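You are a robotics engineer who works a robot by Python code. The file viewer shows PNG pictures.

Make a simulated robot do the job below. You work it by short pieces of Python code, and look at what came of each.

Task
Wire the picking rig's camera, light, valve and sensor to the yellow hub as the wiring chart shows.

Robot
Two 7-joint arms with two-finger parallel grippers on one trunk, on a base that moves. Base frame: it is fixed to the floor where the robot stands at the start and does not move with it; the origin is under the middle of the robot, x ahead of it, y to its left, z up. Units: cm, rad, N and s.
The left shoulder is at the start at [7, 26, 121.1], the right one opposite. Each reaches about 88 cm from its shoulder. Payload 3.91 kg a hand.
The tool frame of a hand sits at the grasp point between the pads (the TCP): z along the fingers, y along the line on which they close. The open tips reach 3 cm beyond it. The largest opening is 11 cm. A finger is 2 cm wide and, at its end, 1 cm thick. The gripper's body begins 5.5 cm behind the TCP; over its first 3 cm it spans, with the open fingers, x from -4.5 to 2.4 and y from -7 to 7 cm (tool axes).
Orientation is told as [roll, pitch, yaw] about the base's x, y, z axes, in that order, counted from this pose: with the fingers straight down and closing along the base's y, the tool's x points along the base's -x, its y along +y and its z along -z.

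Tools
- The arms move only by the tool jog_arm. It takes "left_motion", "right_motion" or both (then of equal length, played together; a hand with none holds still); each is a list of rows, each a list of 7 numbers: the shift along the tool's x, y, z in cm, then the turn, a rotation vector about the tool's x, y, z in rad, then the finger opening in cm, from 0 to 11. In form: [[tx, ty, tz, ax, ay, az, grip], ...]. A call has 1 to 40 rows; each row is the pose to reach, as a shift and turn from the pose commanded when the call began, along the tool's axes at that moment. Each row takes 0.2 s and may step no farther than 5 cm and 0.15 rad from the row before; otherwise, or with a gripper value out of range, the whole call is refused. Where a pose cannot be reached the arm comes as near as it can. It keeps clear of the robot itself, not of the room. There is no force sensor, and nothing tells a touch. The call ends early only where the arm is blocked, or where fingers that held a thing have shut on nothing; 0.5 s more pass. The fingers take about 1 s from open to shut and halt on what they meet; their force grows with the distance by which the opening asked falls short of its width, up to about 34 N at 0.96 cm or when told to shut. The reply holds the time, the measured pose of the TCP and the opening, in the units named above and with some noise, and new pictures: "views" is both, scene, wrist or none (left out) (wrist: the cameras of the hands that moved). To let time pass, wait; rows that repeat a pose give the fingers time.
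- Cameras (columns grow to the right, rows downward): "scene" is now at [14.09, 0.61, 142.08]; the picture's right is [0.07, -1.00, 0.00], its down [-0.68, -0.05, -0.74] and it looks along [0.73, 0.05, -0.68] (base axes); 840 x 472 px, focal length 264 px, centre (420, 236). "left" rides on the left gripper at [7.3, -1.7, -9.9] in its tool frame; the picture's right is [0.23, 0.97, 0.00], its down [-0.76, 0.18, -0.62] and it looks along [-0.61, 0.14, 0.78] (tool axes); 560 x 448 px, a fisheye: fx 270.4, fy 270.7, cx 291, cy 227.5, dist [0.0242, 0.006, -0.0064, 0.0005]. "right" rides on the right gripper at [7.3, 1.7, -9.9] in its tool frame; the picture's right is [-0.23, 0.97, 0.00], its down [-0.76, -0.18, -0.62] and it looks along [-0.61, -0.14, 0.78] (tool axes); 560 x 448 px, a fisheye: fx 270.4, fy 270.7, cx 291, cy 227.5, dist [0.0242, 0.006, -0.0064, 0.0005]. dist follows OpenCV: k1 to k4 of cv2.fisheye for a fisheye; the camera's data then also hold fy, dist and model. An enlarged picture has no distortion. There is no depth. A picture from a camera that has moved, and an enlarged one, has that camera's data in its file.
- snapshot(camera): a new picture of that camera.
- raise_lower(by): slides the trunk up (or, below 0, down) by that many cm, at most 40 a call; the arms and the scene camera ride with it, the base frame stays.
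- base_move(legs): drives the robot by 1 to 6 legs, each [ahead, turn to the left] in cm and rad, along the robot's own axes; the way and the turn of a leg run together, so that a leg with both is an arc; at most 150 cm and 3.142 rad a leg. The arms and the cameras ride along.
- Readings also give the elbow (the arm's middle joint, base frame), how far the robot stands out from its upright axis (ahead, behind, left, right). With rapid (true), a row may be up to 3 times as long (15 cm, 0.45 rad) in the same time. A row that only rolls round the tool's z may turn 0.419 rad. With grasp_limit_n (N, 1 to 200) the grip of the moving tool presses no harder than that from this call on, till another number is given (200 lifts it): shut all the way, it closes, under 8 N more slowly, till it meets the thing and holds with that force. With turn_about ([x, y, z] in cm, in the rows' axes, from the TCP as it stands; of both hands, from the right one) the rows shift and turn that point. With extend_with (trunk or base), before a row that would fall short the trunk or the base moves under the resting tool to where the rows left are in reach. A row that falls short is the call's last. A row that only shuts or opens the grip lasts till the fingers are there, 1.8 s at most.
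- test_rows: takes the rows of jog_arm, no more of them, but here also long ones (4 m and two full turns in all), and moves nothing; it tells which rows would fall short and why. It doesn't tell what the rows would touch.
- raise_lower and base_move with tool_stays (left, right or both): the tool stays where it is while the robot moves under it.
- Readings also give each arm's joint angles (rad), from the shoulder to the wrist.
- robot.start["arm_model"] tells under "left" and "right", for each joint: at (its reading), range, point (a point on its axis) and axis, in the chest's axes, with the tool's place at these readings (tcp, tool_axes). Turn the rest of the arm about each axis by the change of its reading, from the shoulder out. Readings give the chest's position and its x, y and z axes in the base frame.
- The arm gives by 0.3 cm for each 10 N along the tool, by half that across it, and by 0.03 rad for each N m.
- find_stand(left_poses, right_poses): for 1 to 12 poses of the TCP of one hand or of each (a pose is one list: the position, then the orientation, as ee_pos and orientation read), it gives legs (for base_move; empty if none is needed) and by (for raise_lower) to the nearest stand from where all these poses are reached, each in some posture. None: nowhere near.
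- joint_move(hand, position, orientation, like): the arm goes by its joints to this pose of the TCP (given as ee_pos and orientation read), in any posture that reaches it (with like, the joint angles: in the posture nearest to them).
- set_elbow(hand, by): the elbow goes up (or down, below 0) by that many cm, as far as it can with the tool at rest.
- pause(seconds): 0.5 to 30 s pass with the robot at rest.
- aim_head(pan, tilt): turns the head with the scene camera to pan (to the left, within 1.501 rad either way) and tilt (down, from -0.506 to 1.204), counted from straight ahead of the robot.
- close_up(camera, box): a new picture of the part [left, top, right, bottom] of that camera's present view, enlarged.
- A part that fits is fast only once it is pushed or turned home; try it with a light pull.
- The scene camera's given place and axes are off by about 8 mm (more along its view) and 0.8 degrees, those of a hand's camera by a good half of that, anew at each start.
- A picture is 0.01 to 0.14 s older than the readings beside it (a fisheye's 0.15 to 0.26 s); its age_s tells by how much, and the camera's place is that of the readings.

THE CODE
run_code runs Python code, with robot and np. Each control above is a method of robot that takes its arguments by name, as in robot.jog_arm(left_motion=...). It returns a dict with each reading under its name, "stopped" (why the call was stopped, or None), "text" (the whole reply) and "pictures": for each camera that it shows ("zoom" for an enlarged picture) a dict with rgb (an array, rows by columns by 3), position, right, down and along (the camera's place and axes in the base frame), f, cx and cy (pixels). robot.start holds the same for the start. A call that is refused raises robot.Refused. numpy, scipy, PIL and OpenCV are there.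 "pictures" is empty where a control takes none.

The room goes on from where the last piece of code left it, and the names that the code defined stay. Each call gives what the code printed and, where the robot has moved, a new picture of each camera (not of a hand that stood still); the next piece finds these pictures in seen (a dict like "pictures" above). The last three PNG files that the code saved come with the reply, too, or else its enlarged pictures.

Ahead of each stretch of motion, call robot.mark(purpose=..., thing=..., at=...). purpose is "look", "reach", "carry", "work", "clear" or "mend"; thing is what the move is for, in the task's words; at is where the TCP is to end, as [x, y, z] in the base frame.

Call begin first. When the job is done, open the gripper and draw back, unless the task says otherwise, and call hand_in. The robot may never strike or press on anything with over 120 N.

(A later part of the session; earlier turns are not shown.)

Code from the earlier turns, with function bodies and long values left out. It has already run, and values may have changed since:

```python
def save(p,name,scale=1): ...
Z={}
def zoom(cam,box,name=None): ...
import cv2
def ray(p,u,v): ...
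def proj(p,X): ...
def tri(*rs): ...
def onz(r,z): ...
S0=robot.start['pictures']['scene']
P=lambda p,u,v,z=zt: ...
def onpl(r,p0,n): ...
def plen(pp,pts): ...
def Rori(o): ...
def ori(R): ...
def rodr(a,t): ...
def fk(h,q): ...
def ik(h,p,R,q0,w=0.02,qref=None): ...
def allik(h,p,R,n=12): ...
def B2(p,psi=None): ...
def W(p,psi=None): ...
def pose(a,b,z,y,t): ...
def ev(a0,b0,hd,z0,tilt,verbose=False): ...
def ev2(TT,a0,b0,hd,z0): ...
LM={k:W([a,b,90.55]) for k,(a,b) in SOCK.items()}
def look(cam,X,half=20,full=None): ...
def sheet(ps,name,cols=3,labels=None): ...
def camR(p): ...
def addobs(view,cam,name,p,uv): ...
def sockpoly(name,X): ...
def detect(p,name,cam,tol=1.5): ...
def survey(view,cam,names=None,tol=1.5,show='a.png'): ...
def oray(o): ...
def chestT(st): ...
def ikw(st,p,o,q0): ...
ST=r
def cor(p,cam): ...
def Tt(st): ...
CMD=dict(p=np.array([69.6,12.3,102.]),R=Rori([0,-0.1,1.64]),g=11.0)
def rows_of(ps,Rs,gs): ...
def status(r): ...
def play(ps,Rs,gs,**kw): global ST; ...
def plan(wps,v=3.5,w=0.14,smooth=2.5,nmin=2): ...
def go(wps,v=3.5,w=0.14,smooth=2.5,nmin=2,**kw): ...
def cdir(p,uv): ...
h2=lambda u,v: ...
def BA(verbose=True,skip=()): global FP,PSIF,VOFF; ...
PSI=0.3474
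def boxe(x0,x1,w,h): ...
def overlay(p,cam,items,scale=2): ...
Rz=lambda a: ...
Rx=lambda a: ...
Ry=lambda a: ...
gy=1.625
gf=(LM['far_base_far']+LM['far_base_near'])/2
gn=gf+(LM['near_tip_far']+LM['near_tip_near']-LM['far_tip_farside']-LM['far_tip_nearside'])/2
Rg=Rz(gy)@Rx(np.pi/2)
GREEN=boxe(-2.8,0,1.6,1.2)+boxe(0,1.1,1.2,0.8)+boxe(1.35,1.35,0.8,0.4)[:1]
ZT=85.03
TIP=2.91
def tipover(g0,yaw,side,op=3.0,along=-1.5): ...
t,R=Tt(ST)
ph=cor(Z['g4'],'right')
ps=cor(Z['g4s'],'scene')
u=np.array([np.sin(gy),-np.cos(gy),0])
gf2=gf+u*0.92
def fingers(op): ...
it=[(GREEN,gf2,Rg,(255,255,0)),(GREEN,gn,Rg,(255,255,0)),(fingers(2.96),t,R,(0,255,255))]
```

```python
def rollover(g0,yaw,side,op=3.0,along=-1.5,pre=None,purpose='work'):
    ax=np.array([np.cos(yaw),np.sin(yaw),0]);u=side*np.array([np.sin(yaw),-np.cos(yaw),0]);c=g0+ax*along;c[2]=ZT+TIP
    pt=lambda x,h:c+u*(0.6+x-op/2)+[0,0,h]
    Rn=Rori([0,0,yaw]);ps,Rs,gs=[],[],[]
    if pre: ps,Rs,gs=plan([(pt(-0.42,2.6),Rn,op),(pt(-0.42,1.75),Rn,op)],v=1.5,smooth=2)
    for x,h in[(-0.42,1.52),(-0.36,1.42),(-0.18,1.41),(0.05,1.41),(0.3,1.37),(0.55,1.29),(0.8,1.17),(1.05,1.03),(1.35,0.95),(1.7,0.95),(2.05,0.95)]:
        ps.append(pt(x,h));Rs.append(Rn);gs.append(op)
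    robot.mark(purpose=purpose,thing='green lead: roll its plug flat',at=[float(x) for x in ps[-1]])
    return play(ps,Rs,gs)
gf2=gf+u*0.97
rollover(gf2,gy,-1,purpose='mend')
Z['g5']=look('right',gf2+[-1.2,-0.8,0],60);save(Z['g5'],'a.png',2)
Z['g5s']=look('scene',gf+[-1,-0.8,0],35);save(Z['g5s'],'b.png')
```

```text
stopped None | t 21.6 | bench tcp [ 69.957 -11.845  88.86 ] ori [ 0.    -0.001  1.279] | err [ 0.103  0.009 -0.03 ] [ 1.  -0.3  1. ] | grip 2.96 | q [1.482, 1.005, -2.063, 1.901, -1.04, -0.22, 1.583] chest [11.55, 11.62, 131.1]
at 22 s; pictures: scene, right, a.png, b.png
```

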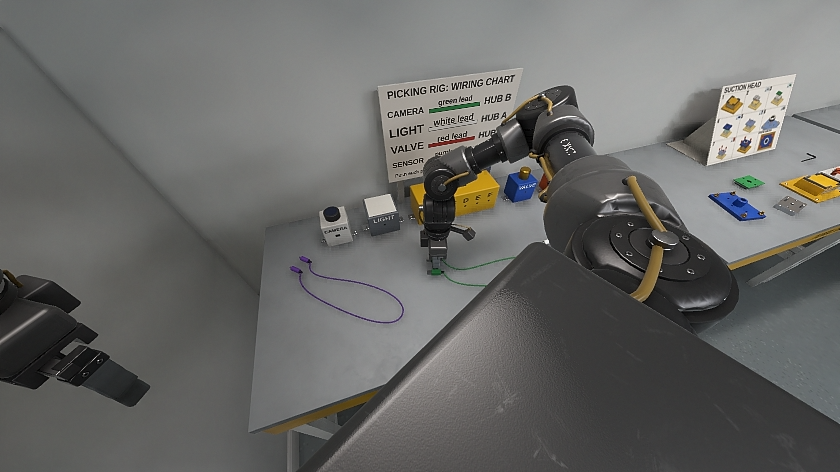

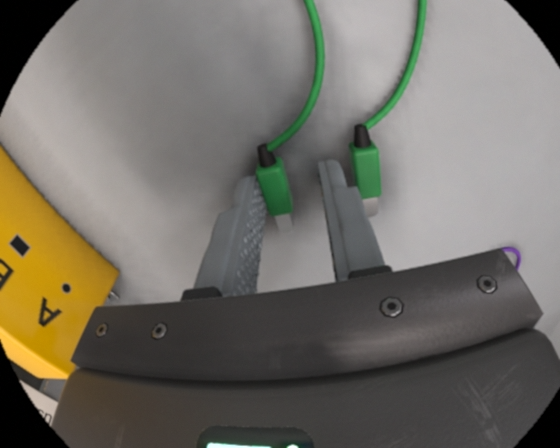

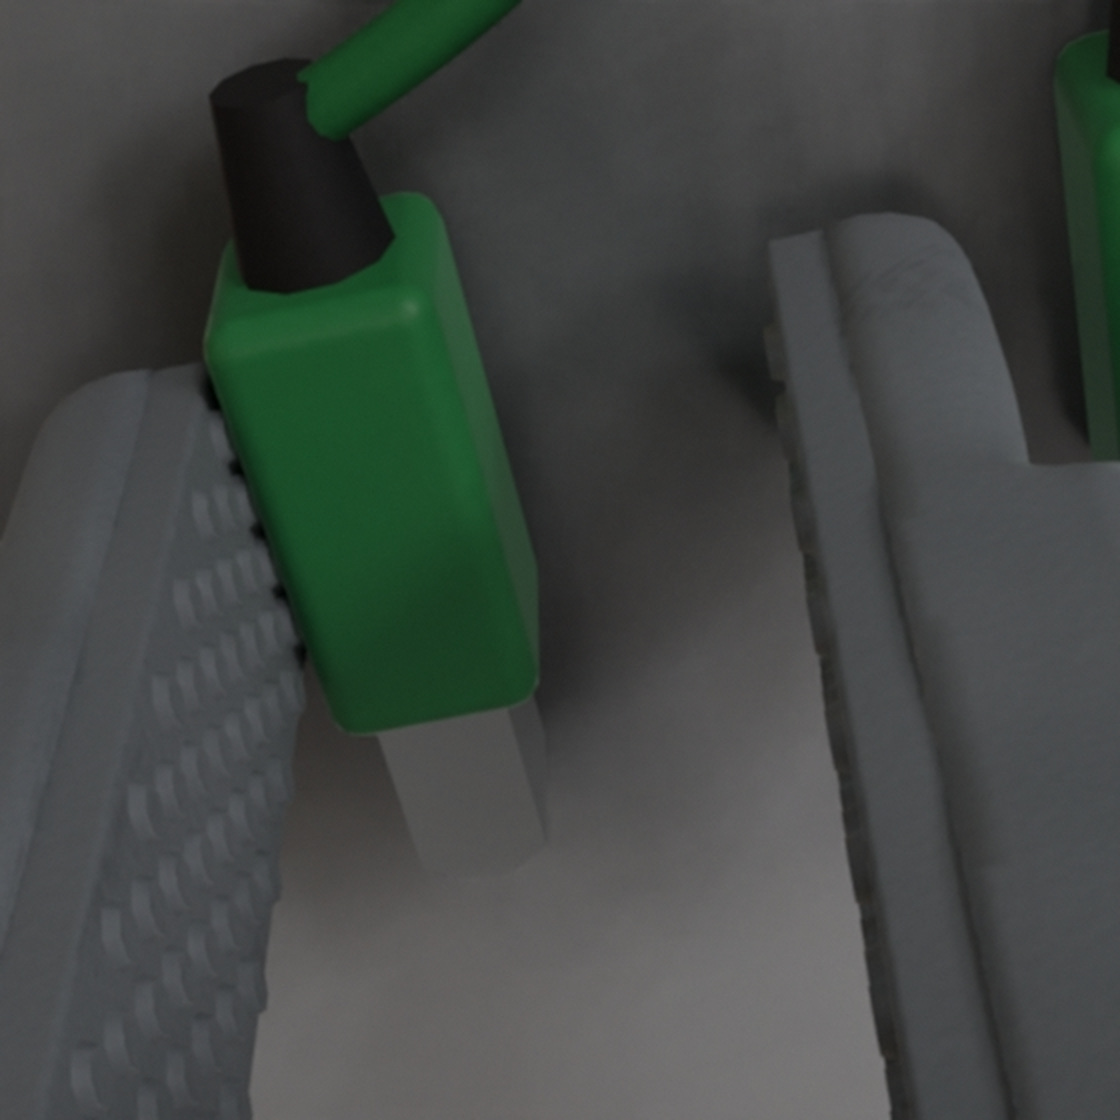

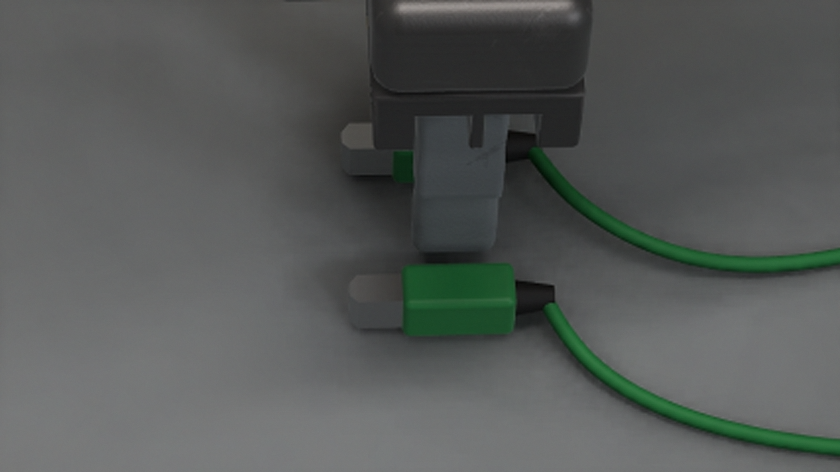

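```python
print(survey('v5','right',show=None))
import inspect
ph=cor(Z['g5'],'right');ps=cor(Z['g5s'],'scene')
print(tri(ray(ph,*h2(421,868)),ray(ps,350,124)),tri(ray(ph,*h2(548,844)),ray(ps,350,150)))
a=onz(ray(ph,*h2(421,868)),86.52);b=onz(ray(ph,*h2(548,844)),86.52);axg=np.array([np.cos(gy),np.sin(gy),0])
gf3=(a+b)/2-1.1*axg;print(gf3,(gf3-gf)@u)
HG=1.03
c=gf3-1.5*axg;c[2]=ZT+TIP+HG
piv=W([72.5,-21,ZT]);yl=PSI
def lean(piv,yaw,phi,ex,ez,op):
    # hand leans to its right by phi; (ex,ez) is the lower fingertip's inner edge from the pivot
    uu=np.array([np.sin(yaw),-np.cos(yaw),0]);Rn=Rori([phi,0,yaw])
    return piv+uu*ex+[0,0,ez]-Rn@[0,-op/2,TIP],Rn,op
phi=0.84
p1,R1,_=lean(piv,yl,phi,HG*np.sin(phi),HG*np.cos(phi),1.2);print(B2(p1),B2(R1[:,2]))
r=robot.test_rows(right_motion=rows_of(*plan([(c+[0,0,2.5],None,1),(piv+[0,0,6.5],Rori([0.2,0,yl+0.2]),1),(p1,R1,1)])));print(r['text'])
robot.mark(purpose='reach',thing='green lead',at=[float(x) for x in c])
R_=CMD['R'];play([(CMD['p']+c)/2,c,c,c],[R_]*4,[2.6,2.0,0,0],grasp_limit_n=12)
Z['g6']=look('right',gf3+[0,-0.8,-0.6],60);save(Z['g6'],'a.png',2)
```

```text
['A 0.05', 'B 0.15']
(array([70.835, 15.212, 86.51 ]), [0.05, 0.05]) (array([70.019, 15.19 , 86.479]), [0.06, 0.06])
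[70.439 14.032 86.52 ] 0.6171722201070285
[ 72.5   -23.533  88.107] [ 0.     0.745 -0.667]
every row is in reach
stopped None | t 23.5 | bench tcp [ 70.644 -12.296  88.83 ] ori [ 0.004 -0.001  1.279] | err [ 0.069 -0.072 -0.14 ] [2.1 3.5 1. ] | grip 1.21 | q [1.484, 1.009, -2.061, 1.873, -1.038, -0.201, 1.553] chest [11.56, 11.62, 131.1]
at 24 s; pictures: scene, right, a.png
```

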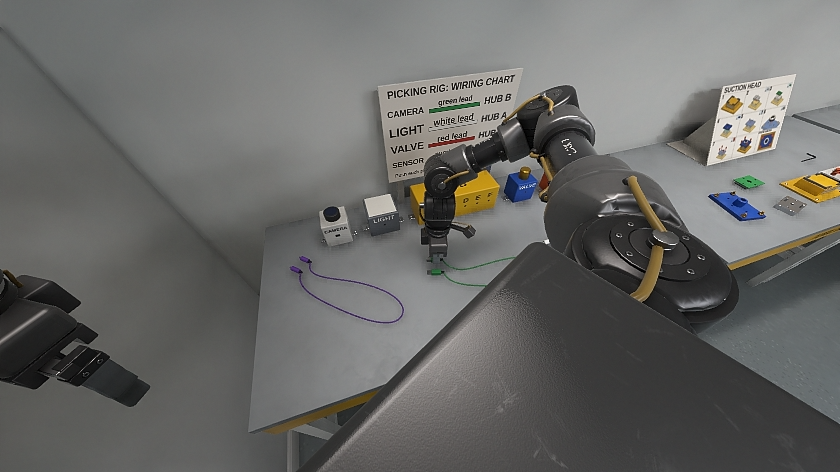

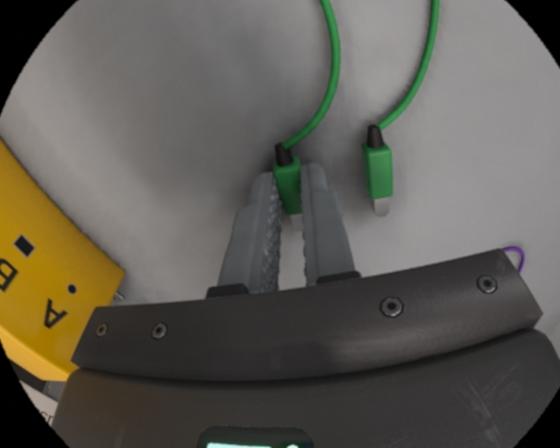

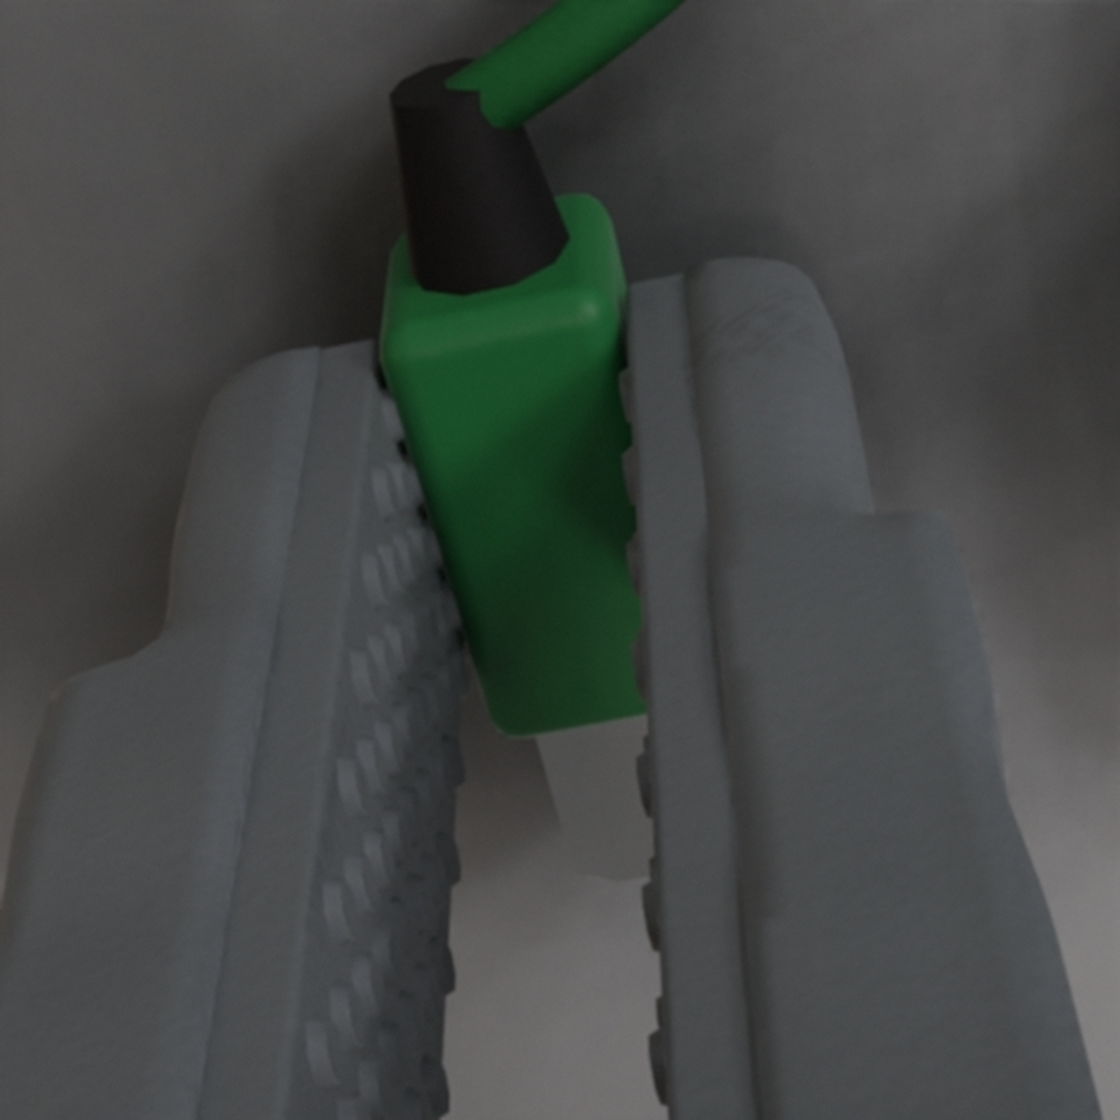

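```python
HG=0.89;phi=0.79
piv=W([72.5,-19.5,ZT])
p1,R1,_=lean(piv,yl,phi,HG*np.sin(phi),HG*np.cos(phi)+0.6,1.2)
robot.mark(purpose='carry',thing='green lead: lay its plug flat before hub B',at=[float(x) for x in p1-[0,0,0.6]])
go([(c+[0,0,2.2],Rori([0,0,gy-0.08]),0),(piv+[0,0,6.0],Rori([0.45,0,yl+0.25]),0),(p1,R1,0)],v=2.0)
t,R=Tt(ST)
print(survey('v6','right',show=None));BA(False)
Z['g7']=look('right',t+R@[-0.5,0,3],70);save(Z['g7'],'a.png',2)
Z['g7s']=look('scene',t+R@[-0.5,0,0],50);save(Z['g7s'],'b.png',2)
```

```text
stopped None | t 27.1 | bench tcp [ 72.682 -21.882  88.6  ] ori [ 0.792  0.    -0.   ] | err [ 0.182 -0.105 -0.131] [ 2.  -0.  -0.4] | grip 1.21 | q [1.054, 1.41, -1.868, 1.517, -0.288, 0.618, 2.262] chest [11.57, 11.61, 131.1]
['cam 0.02', 'light 0.04']
psi 0.348 rms 0.46 worst [('v5', 'right', 'B', 1.8), ('v5', 'right', 'A', 1.8), ('v3', 'right', 'C', 1.0)]
right cal [0.033 0.028 0.952] [-1.557 -4.75  -3.407] sd [0.027 0.07  0.106] [1.502 1.709 1.89 ] finger [0.97  0.079 2.867] [0.014 0.022 0.102] 0.43 B [ 86.255 -19.528  89.611]
at 27 s; pictures: scene, right, a.png, b.png
```

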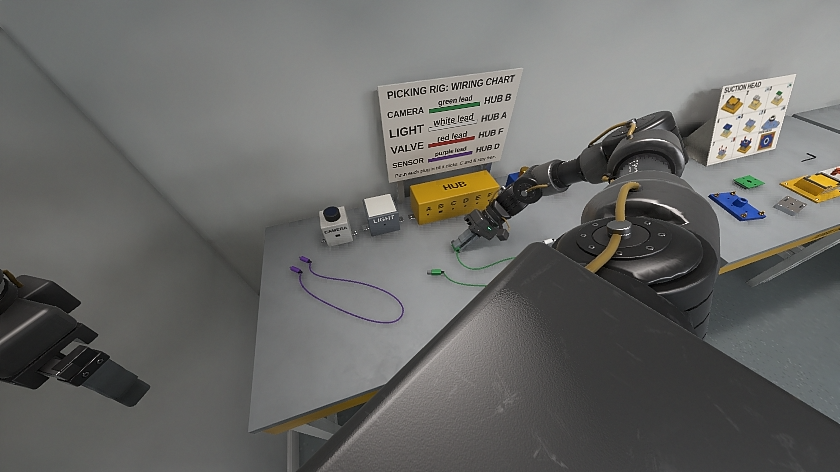

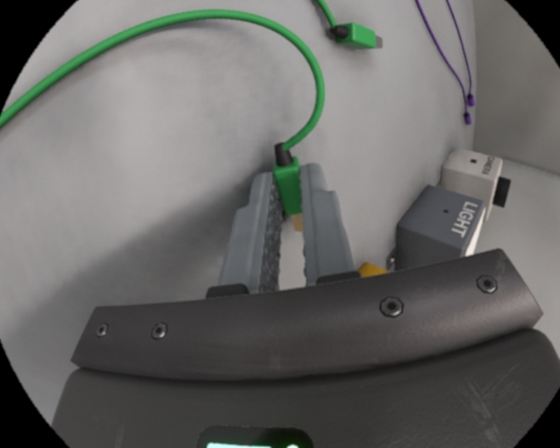

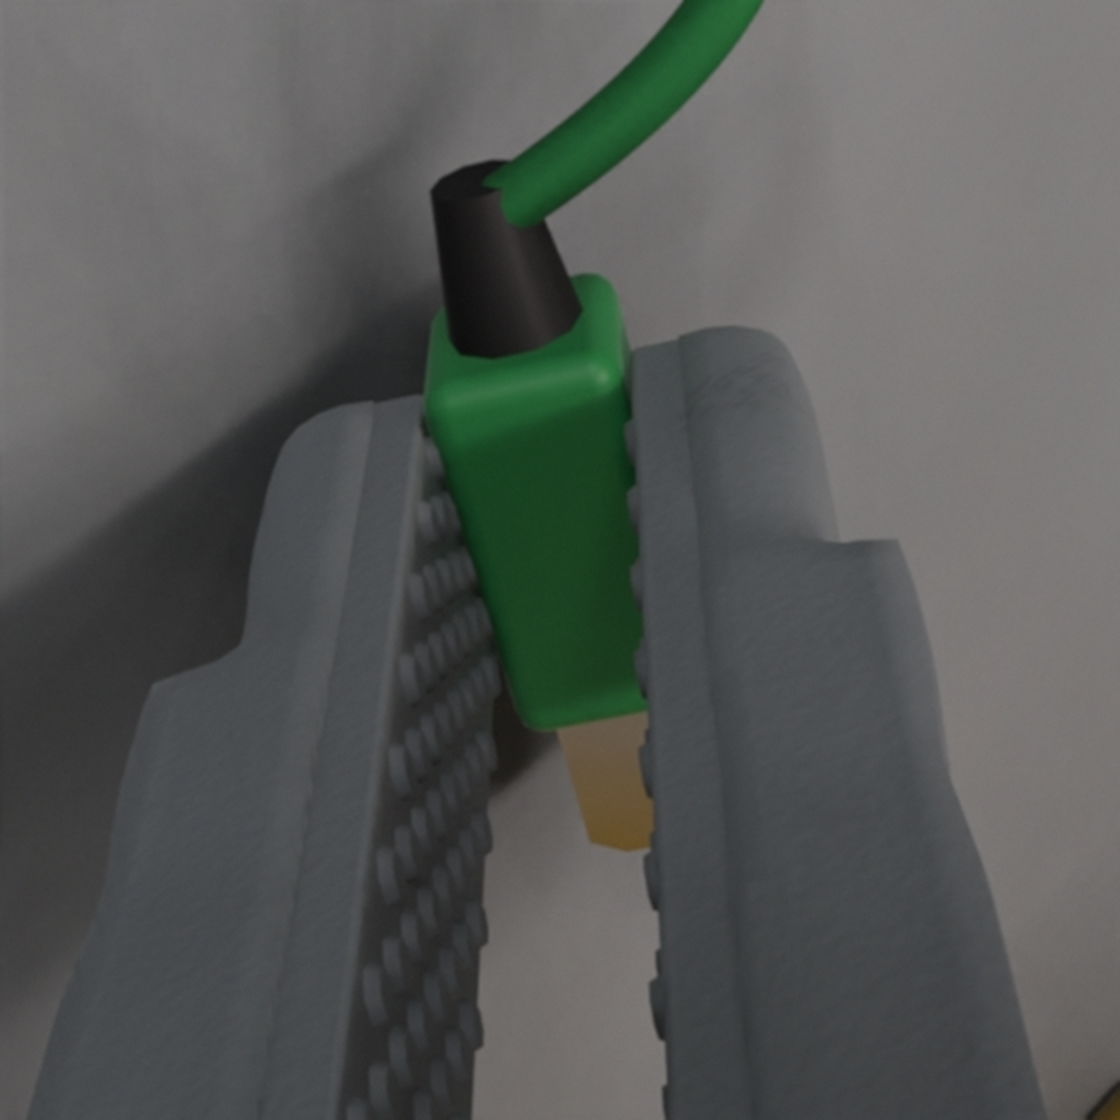

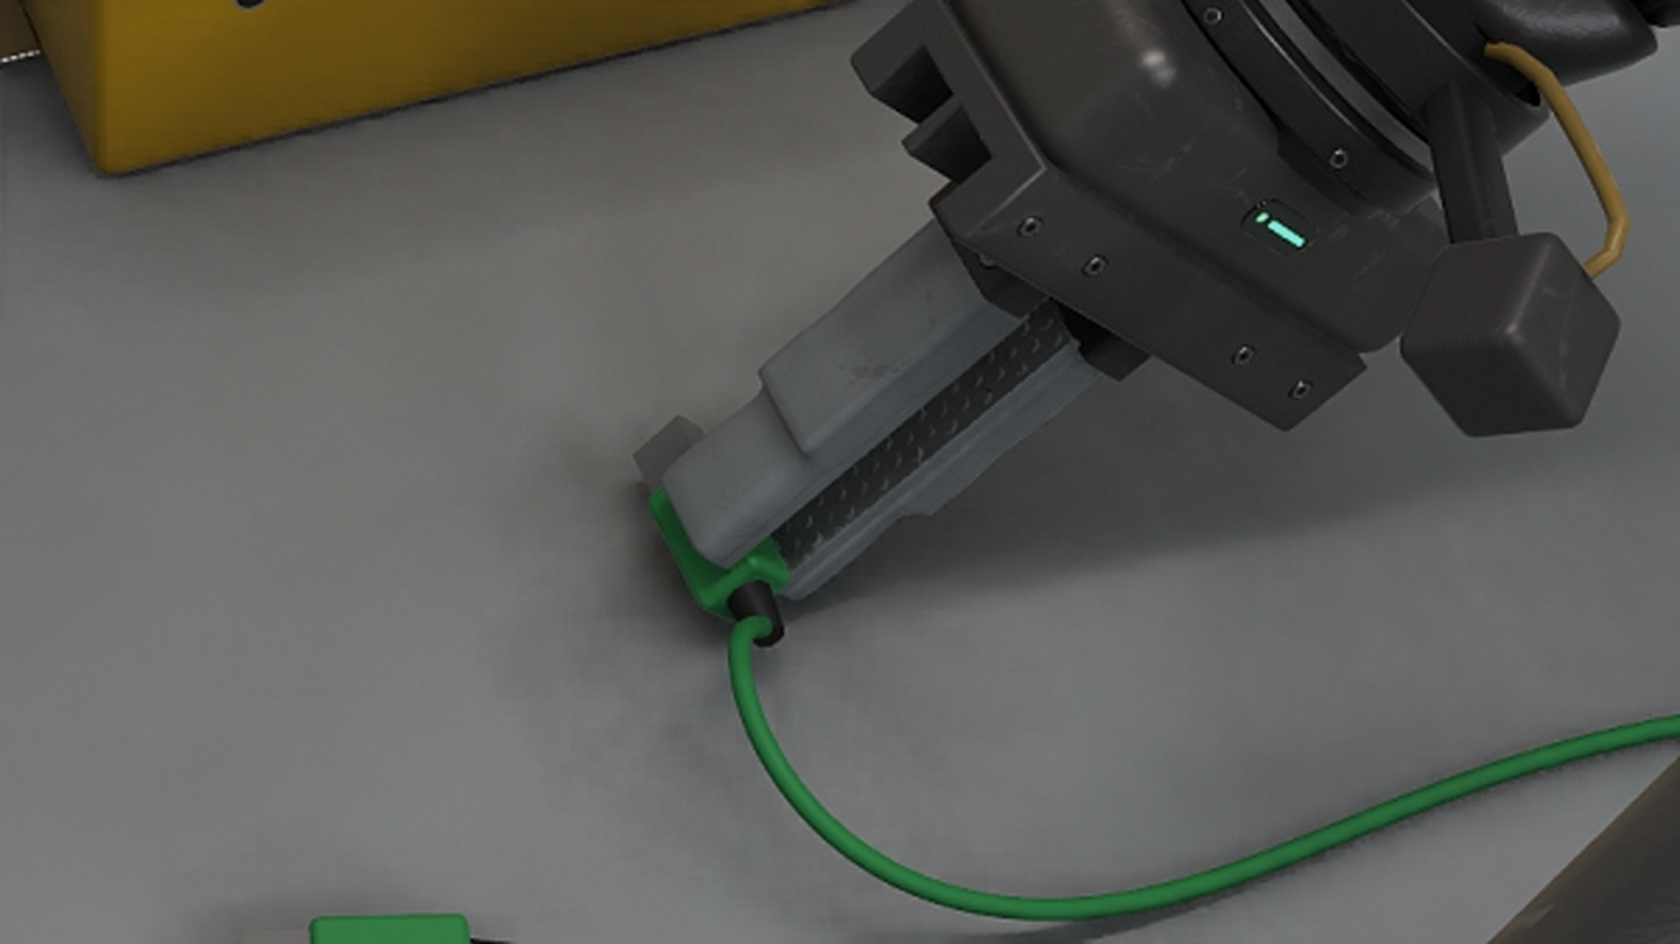

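```python
def leanU(piv,yaw,psi,ex,ez,op):
    uu=np.array([np.sin(yaw),-np.cos(yaw),0]);Rn=Rori([psi,0,yaw])
    return piv+uu*ex+[0,0,ez]-Rn@[0,op/2,TIP],Rn,op
seq=[(45,-0.22,1.7,1.2),(45,-0.22,1.43,1.2),(40,-0.2,1.42,1.6),(34,-0.08,1.4,1.6),(28,0.15,1.36,1.6),(22,0.38,1.3,1.6),(16,0.6,1.2,2.0),(10,0.8,1.12,2.4),(4,0.89,1.15,2.8),(0,0.89,1.6,2.8)]
L_=[leanU(piv,yl,np.radians(a),x,z,op) for a,x,z,op in seq]
robot.mark(purpose='work',thing='green lead: lay its plug flat',at=[float(x) for x in L_[-1][0]])
play([l[0] for l in L_],[l[1] for l in L_],[0 if l[2]<1.3 else l[2] for l in L_])
t,R=Tt(ST)
Z['g8']=look('right',t+R@[-0.5,1,3],70);save(Z['g8'],'a.png',2)
Z['g8s']=look('scene',t+R@[-0.5,0,3],45);save(Z['g8s'],'b.png',2)
```

```text
stopped None | t 29.5 | bench tcp [ 72.449 -21.851  89.52 ] ori [ 0.003 -0.005 -0.   ] | err [-0.051 -0.061 -0.02 ] [ 3.  -5.  -0.4] | grip 2.75 | q [1.388, 1.236, -1.902, 1.782, -1.086, -0.162, 2.529] chest [11.53, 11.56, 131.11]
at 30 s; pictures: scene, right, a.png, b.png
```

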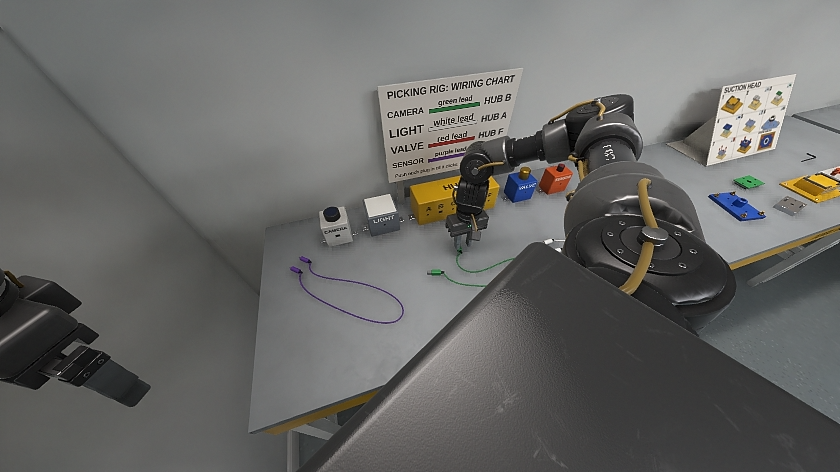

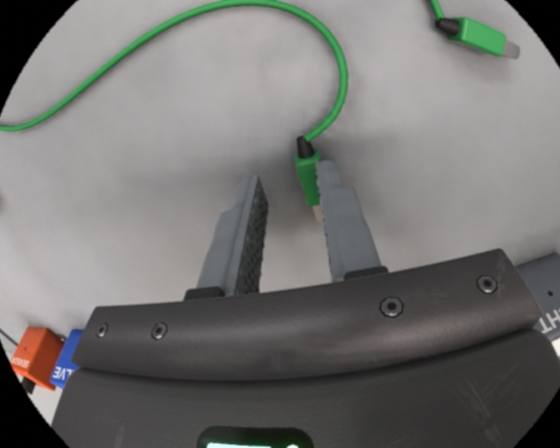

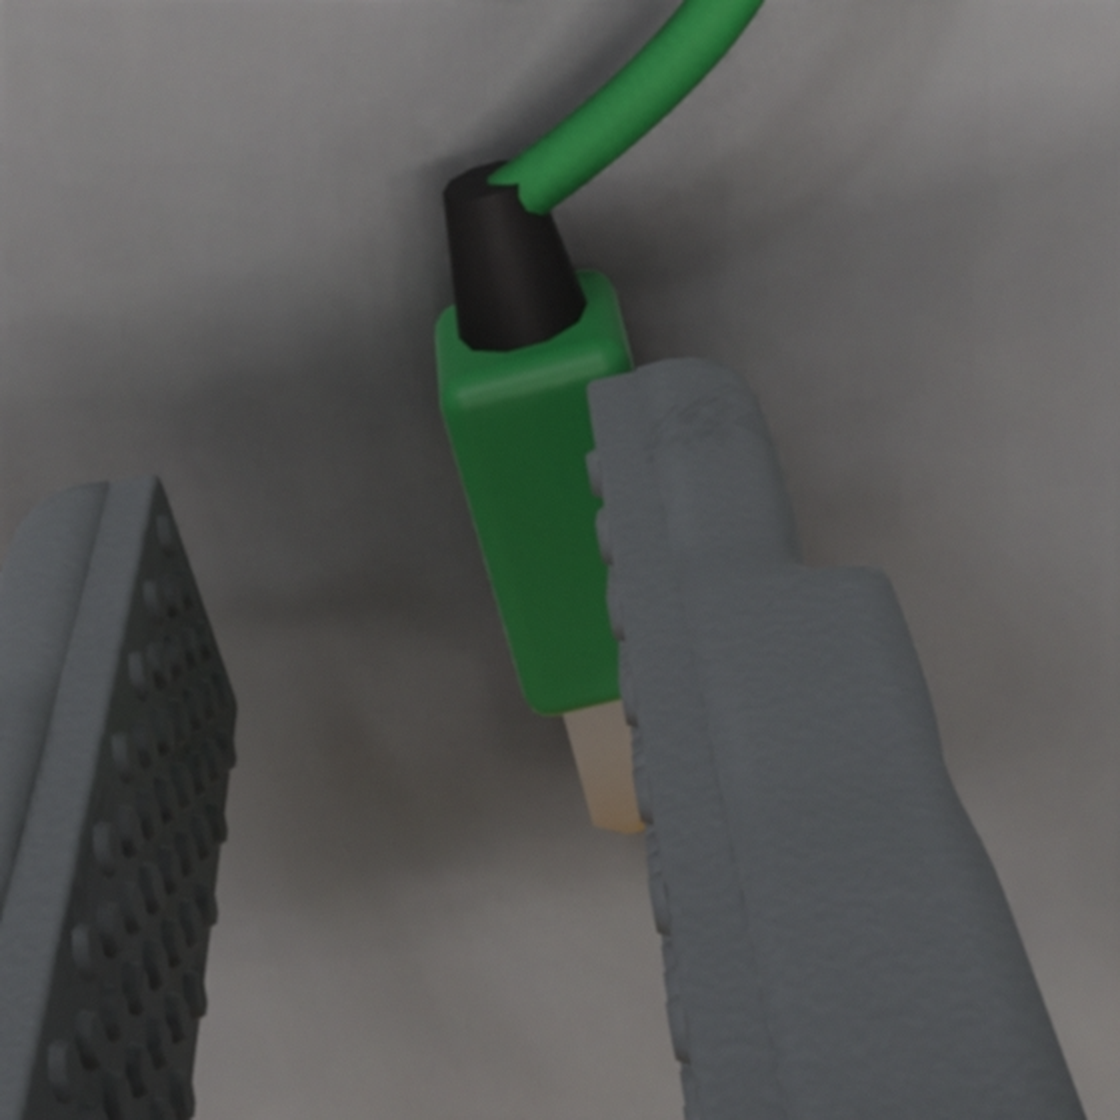

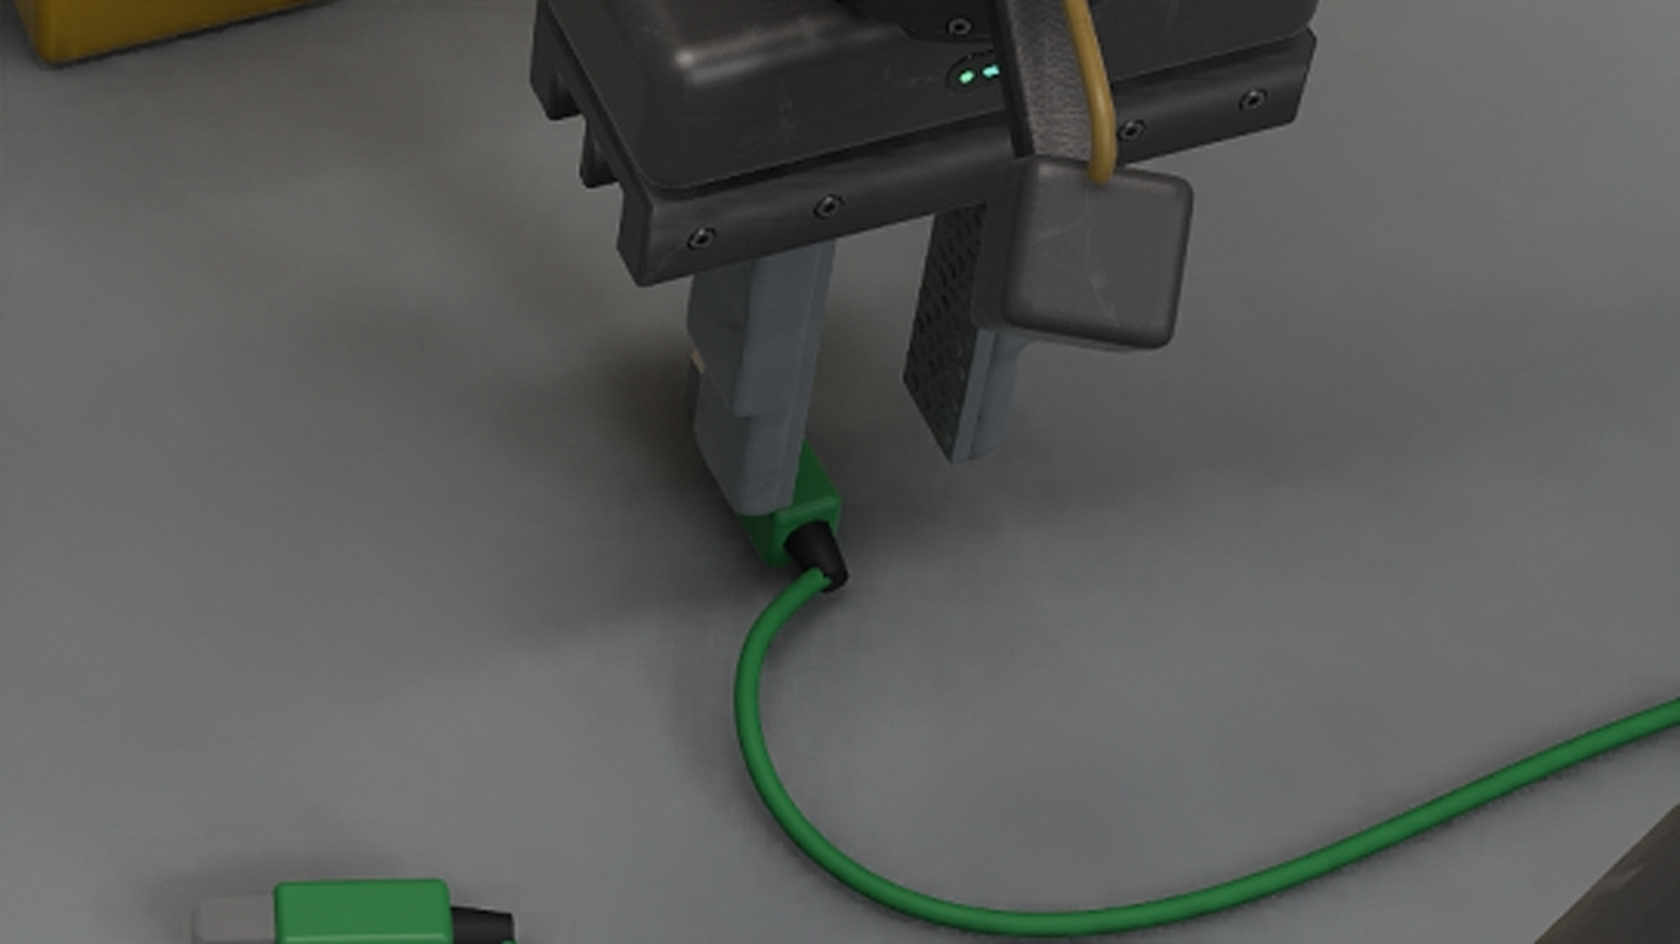

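```python
print(survey('v7','right',show=None))
ph=cor(Z['g8'],'right')
a=B2(onz(ray(ph,*h2(593,825)),86.42));b=B2(onz(ray(ph,*h2(563,713)),86.42));print(a,b)
g1=W([a[0]-1.1,(a[1]+b[1])/2+0.4,ZT+0.8])
sheet([overlay(Z['g8'],'right',[(GREEN,g1,Rz(PSI)@Rx(np.pi/2),(255,255,0))])],'a.png')
def chuck(Hp,hy,roll,back=0.0):
    # Hp: plug origin; left fingertips overlap the blade, 0.3 cm short of the body
    ax=np.array([np.cos(hy),np.sin(hy),0]);z=-ax;x=np.array([0,0,1.]);Rl=np.stack([x,np.cross(z,x),z],1)
    return Hp+ax*(0.3+TIP+back),rodr(ax,roll)@Rl
c_,Rc=chestT(ST)
for Hb,hyb in(((64,-9,98),2.1),((64,-6,99),1.8)):
    Hp=W(Hb);hy=hyb+PSI;print(Hb,hyb)
    ax=np.array([np.cos(hy),np.sin(hy),0])
    print(' right',ik('right',Rc.T@(Hp-1.7*ax+[0,0,2.4]-c_),Rc.T@Rori([0,0,hy]),np.array(ST['right_joint angles'])))
    for roll in(0,-np.pi/2):
        pl,Rl=chuck(Hp,hy,roll)
        for q,m in allik('left',Rc.T@(pl-c_),Rc.T@Rl,8): print('  left',round(roll,2),q.round(2),round(m,2),B2(c_+Rc@fk('left',q)[2][3]).round(0),ori(Rl))
print(ST['left_joint angles'],B2(ST['left_ee_pos']),B2(ST['left_elbow']))
```

```text
['light 0.04']
[ 75.358 -20.989  86.42 ] [ 74.27  -21.028  86.42 ]
(64, -9, 98) 2.1
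 right (array([ 1.84 ,  1.023, -2.14 ,  2.279, -1.223, -0.109,  1.11 ]), np.float64(0.00025123465156564885), np.float64(0.23431638145850542))
solution.py:74: UserWarning: Gimbal lock detected. Setting third angle to zero since it is not possible to uniquely determine all angles.
  left 0 [ 0.78 -0.17 -1.71  1.28  0.2   0.06 -2.31] 0.24 [ 37.  36. 105.] [-2.447  1.571  0.   ]
  left -1.57 [ 0.54 -0.18 -1.27  1.28 -0.21  0.06  2.03] 0.22 [ 32.  33. 100.] [-1.571  0.     0.877]
(64, -6, 99) 1.8
 right (array([ 1.869,  0.929, -2.149,  2.295, -1.201, -0.084,  1.511]), np.float64(0.000256271387432713), np.float64(0.2183003895487312))
  left -1.57 [ 0.74 -0.17 -1.24  1.1  -0.53  0.38  2.1 ] 0.23 [ 37.  36. 105.] [-1.571  0.     0.577]
[2.573, 0.187, -2.244, 2.194, -0.841, 0.641, 2.471] [ 44.112  37.821 123.06 ] [ 28.118  47.314 161.6  ]
at 30 s; pictures: a.png
```

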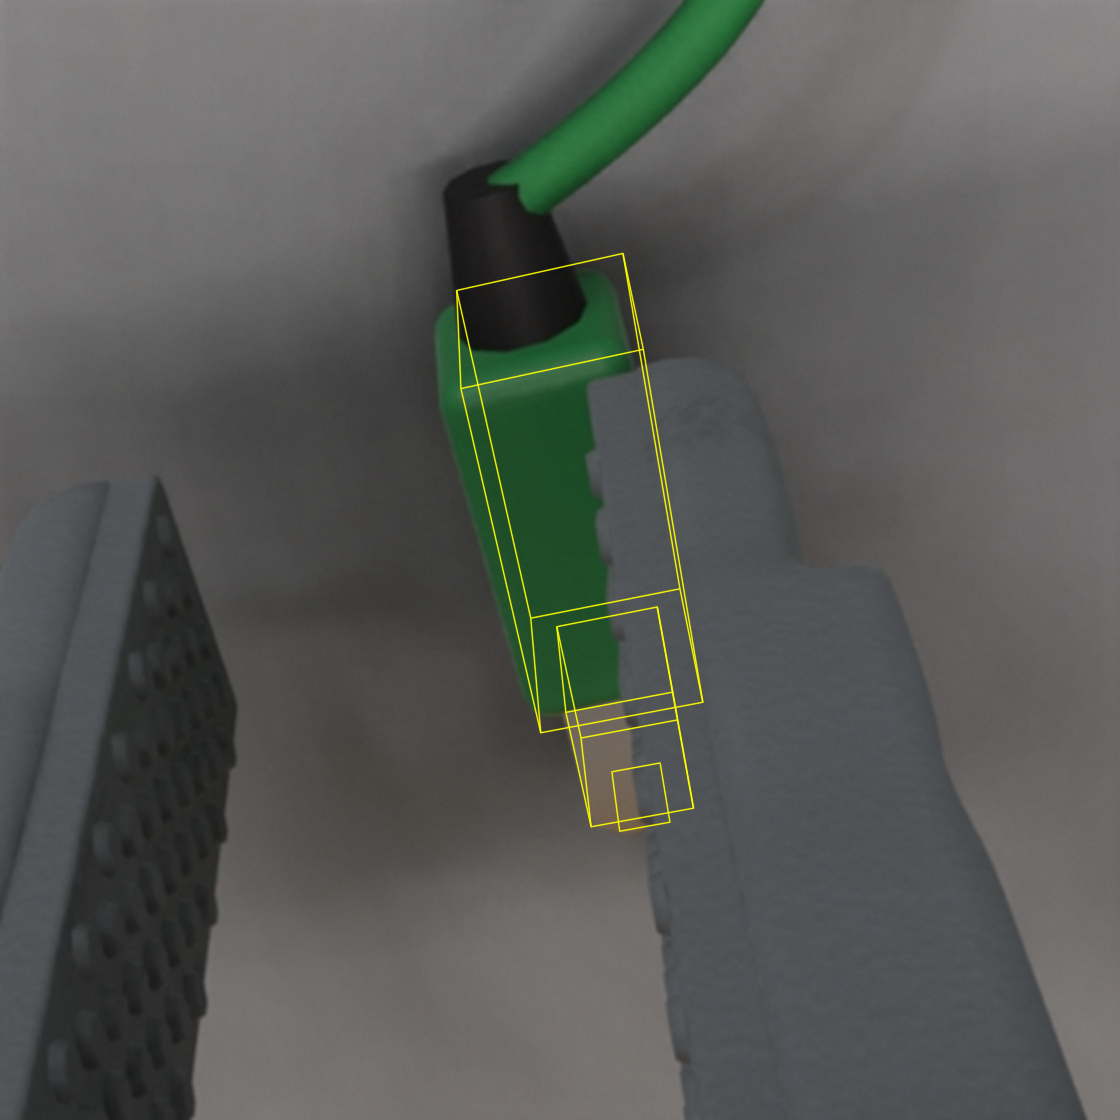

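```python
sl=robot.snapshot(camera='left')['pictures']['left'];ss=robot.snapshot(camera='scene')['pictures']['scene']
pz=zoom('left',[250,10,370,215]);save(pz,'a.png',2);Z['wall']=pz
for uv in[(283,5),(300,70),(318,140),(328,182)]: print(B2(onz(ray(sl,*uv),0)),B2(onz(ray(sl,uv[0]+7,uv[1]),10)))
print('bench corner',B2(onz(ray(sl,269,99),ZT)))
def vline(p,uvs):
    return [(B2(ray(p,*uv)[0])[:2],B2(ray(p,*uv)[1])[:2]/B2(ray(p,*uv)[1])[0]) for uv in uvs]
print(vline(cor(S0,'scene'),[(90,120),(213,268)]),vline(cor(ss,'scene'),[(30,60),(258,293)]))
ql0=np.array(ST['left_joint angles'])
for Hb,hyb,back in(((62,-10,100),2.15,4),((60,-12,100),2.2,4)):
    pl,Rl=chuck(W(Hb),hyb+PSI,np.pi,back)
    q,er,m=ik('left',Rc.T@(pl-c_),Rc.T@Rl,np.array([0.8,-0.2,-1.7,1.3,0.2,0,0.8]));print(Hb,q,er,m)
    for roll in(np.pi,np.pi/2):
        p2,R2=chuck(W(Hb),hyb+PSI,roll,0);print('   ',ik('left',Rc.T@(p2-c_),Rc.T@R2,q))
    for s in np.linspace(0,1,7):
        pp,RR,pts_=fk('left',ql0+(q-ql0)*s);print('  ',B2(c_+Rc@pp).round(0),B2(c_+Rc@pts_[3]).round(0),B2(c_+Rc@pts_[5]).round(0))
```

```text
[ 8.055 58.107  0.   ] [10.993 59.475 10.   ]
[40.652 57.266  0.   ] [41.186 58.833 10.   ]
[76.976 57.184  0.   ] [74.935 59.042 10.   ]
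[101.418  57.24    0.   ] [97.712 59.358 10.   ]
bench corner [42.163 38.856 85.03 ]
[(array([12.709, -4.092]), array([1.   , 0.681])), (array([12.709, -4.092]), array([1.  , 0.68]))] [(array([26.79,  6.67]), array([1.   , 0.673])), (array([26.79,  6.67]), array([1.   , 0.659]))]
(62, -10, 100) [ 0.543 -0.048 -1.405  1.564 -0.047 -0.111  0.532] 5.596346844945639e-05 0.3532747255529274
    (array([ 0.582, -0.153, -1.444,  1.422, -0.009, -0.077,  0.558]), np.float64(9.055949896024e-05), np.float64(0.24885883220353544))
    (array([ 0.585, -0.152, -1.448,  1.422, -0.005, -0.077, -1.009]), np.float64(9.058039237641133e-05), np.float64(0.24925021848893644))
   [ 44.  38. 123.] [ 28.  47. 162.] [ 45.  35. 142.]
   [ 48.  28. 115.] [ 37.  49. 153.] [ 50.  31. 134.]
   [ 49.  17. 110.] [ 42.  50. 142.] [ 52.  27. 126.]
   [ 50.   7. 108.] [ 44.  49. 130.] [ 53.  22. 119.]
   [ 52.  -0. 108.] [ 43.  47. 118.] [ 52.  18. 113.]
   [ 55.  -4. 106.] [ 38.  43. 107.] [ 51.  15. 107.]
   [ 58.  -4. 100.] [30. 38. 99.] [ 48.  12. 100.]
(60, -12, 100) [ 0.455 -0.077 -1.426  1.606  0.026 -0.192  0.434] 6.426420435258927e-05 0.324322851825142
    (array([ 0.499, -0.18 , -1.46 ,  1.46 ,  0.058, -0.155,  0.467]), np.float64(0.00010148069531225747), np.float64(0.22141845566086543))
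    (array([ 0.503, -0.18 , -1.466,  1.46 ,  0.064, -0.155, -1.098]), np.float64(0.0001016126529206496), np.float64(0.2219089380357476))
   [ 44.  38. 123.] [ 28.  47. 162.] [ 45.  35. 142.]
   [ 47.  27. 115.] [ 37.  49. 153.] [ 50.  31. 133.]
   [ 48.  16. 109.] [ 43.  50. 141.] [ 51.  26. 125.]
   [ 48.   5. 107.] [ 45.  49. 128.] [ 51.  21. 118.]
   [ 50.  -2. 107.] [ 42.  46. 116.] [ 50.  16. 112.]
   [ 53.  -6. 106.] [ 36.  41. 105.] [ 48.  12. 106.]
   [ 56.  -6. 100.] [28. 35. 98.] [ 45.   9. 100.]
at 30 s; pictures: a.png
```

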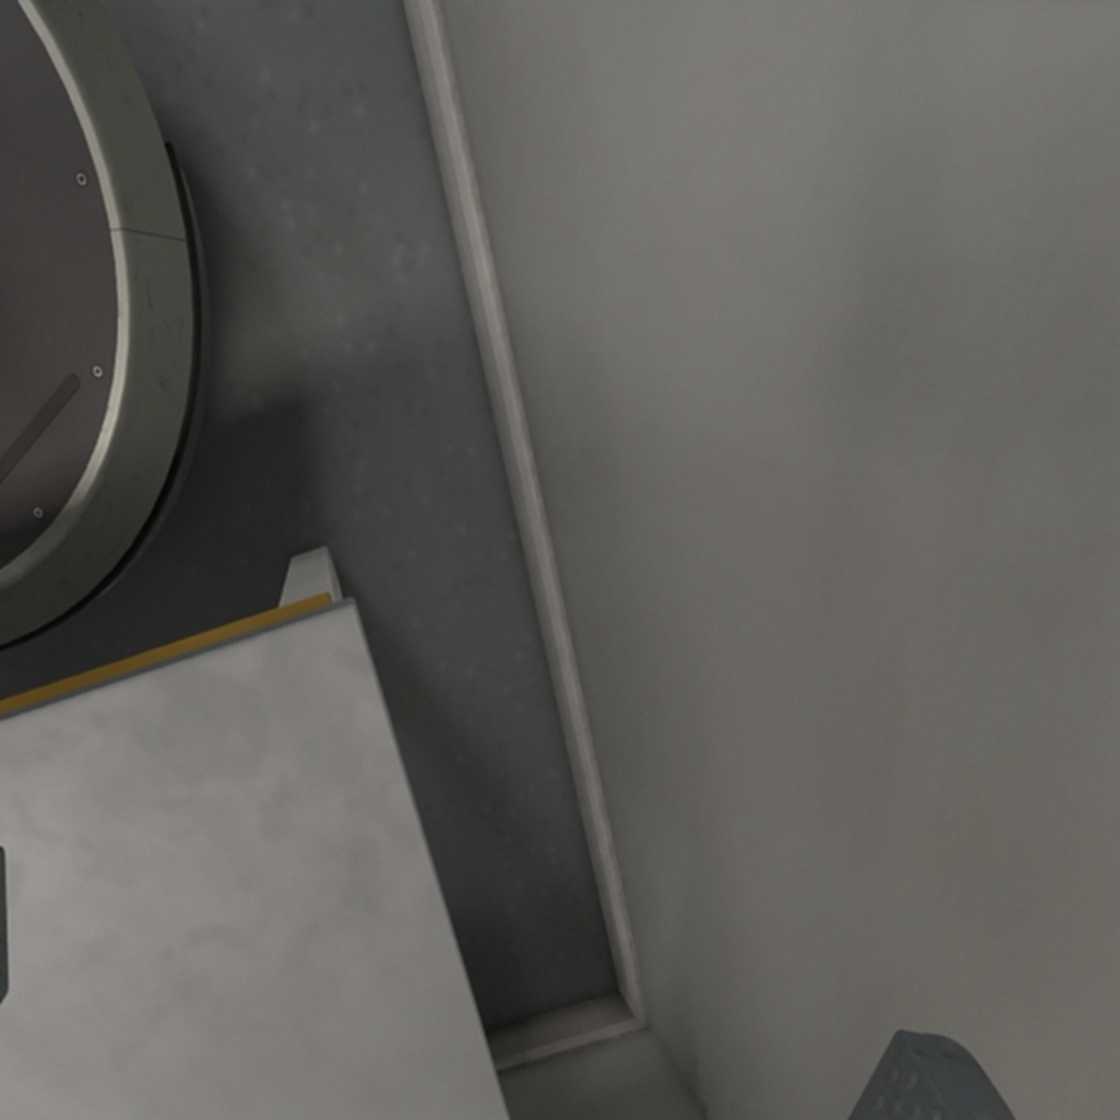

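```python
for Hb in((57,4,100),(61,5,100),(65,7,101),(56,0,100)):
  for hyb in(2.2,2.5,2.8):
    Hp=W(Hb);hy=hyb+PSI;ax=np.array([np.cos(hy),np.sin(hy),0])
    qr,e1,m1=ik('right',Rc.T@(Hp-1.7*ax+[0,0,2.4]-c_),Rc.T@Rori([0,0,hy]),np.array([1.8,1,-2.1,2.2,-1.2,-0.1,1.1]))
    pl,Rl=chuck(Hp,hy,np.pi,0)
    q,er,m=ik('left',Rc.T@(pl-c_),Rc.T@Rl,np.array([0.7,-0.25,-1.5,1.5,0.2,0,0.8]))
    bs=[B2(c_+Rc@fk('left',ql0+(q-ql0)*s)[2][3])[1] for s in np.linspace(0,1,13)]
    print(Hb,hyb,'R',qr.round(2),round(m1,2),'L',q.round(2),round(er,3),'bmax',round(max(bs),1),B2(c_+Rc@fk('left',q)[2][3]).round(0))
```

```text
(57, 4, 100) 2.2 R [ 1.88  0.53 -2.13  2.39 -1.1  -0.1   1.57] 0.12 L [ 0.45  0.2  -1.24  1.82 -0.16 -0.12  0.51] 0.0 bmax 53.5 [23. 45. 98.]
(57, 4, 100) 2.5 R [ 1.88  0.53 -2.13  2.37 -1.11 -0.09  1.26] 0.14 L [ 0.29  0.14 -1.32  1.89  0.23 -0.32  0.25] 0.0 bmax 52.7 [19. 40. 95.]
(57, 4, 100) 2.8 R [ 1.88  0.52 -2.12  2.36 -1.11 -0.08  0.95] 0.16 L [ 0.11 -0.01 -1.38  1.85  0.63 -0.31 -0.09] 0.0 bmax 51.1 [16. 33. 94.]
(61, 5, 100) 2.2 R [ 1.87  0.57 -2.11  2.24 -1.12 -0.03  1.41] 0.27 L [ 0.54  0.18 -1.26  1.7  -0.15 -0.05  0.59] 0.0 bmax 53.1 [27. 46. 99.]
(61, 5, 100) 2.5 R [ 1.87  0.56 -2.11  2.22 -1.12 -0.02  1.1 ] 0.29 L [ 0.39  0.12 -1.32  1.79  0.21 -0.29  0.36] 0.0 bmax 52.4 [23. 41. 96.]
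(61, 5, 100) 2.8 R [ 1.87  0.55 -2.11  2.21 -1.12 -0.02  0.8 ] 0.31 L [ 0.23 -0.02 -1.38  1.77  0.61 -0.34  0.04] 0.0 bmax 50.8 [20. 34. 94.]
(65, 7, 101) 2.2 R [ 1.89  0.55 -2.11  2.08 -1.12  0.06  1.28] 0.34 L [ 0.64  0.17 -1.26  1.61 -0.16  0.02  0.67] 0.0 bmax 52.9 [ 30.  47. 101.]
(65, 7, 101) 2.5 R [ 1.88  0.54 -2.11  2.06 -1.12  0.07  0.97] 0.35 L [ 0.5   0.12 -1.31  1.73  0.17 -0.27  0.48] 0.0 bmax 52.3 [26. 43. 98.]
(65, 7, 101) 2.8 R [ 1.88  0.53 -2.11  2.04 -1.12  0.08  0.67] 0.35 L [ 0.36 -0.01 -1.38  1.72  0.59 -0.39  0.17] 0.0 bmax 50.8 [24. 36. 96.]
(56, 0, 100) 2.2 R [ 1.9   0.62 -2.18  2.49 -1.11 -0.15  1.57] 0.02 L [ 0.43  0.13 -1.3   1.8  -0.1  -0.17  0.47] 0.0 bmax 52.5 [24. 42. 97.]
(56, 0, 100) 2.5 R [ 1.89  0.62 -2.17  2.48 -1.11 -0.14  1.25] 0.04 L [ 0.25  0.06 -1.38  1.85  0.29 -0.33  0.17] 0.0 bmax 51.7 [19. 37. 95.]
(56, 0, 100) 2.8 R [ 1.89  0.61 -2.16  2.46 -1.11 -0.13  0.95] 0.05 L [ 0.06 -0.09 -1.42  1.78  0.66 -0.27 -0.15] 0.0 bmax 50.3 [15. 29. 94.]
at 30 s; pictures: none, as the robot has not moved
```

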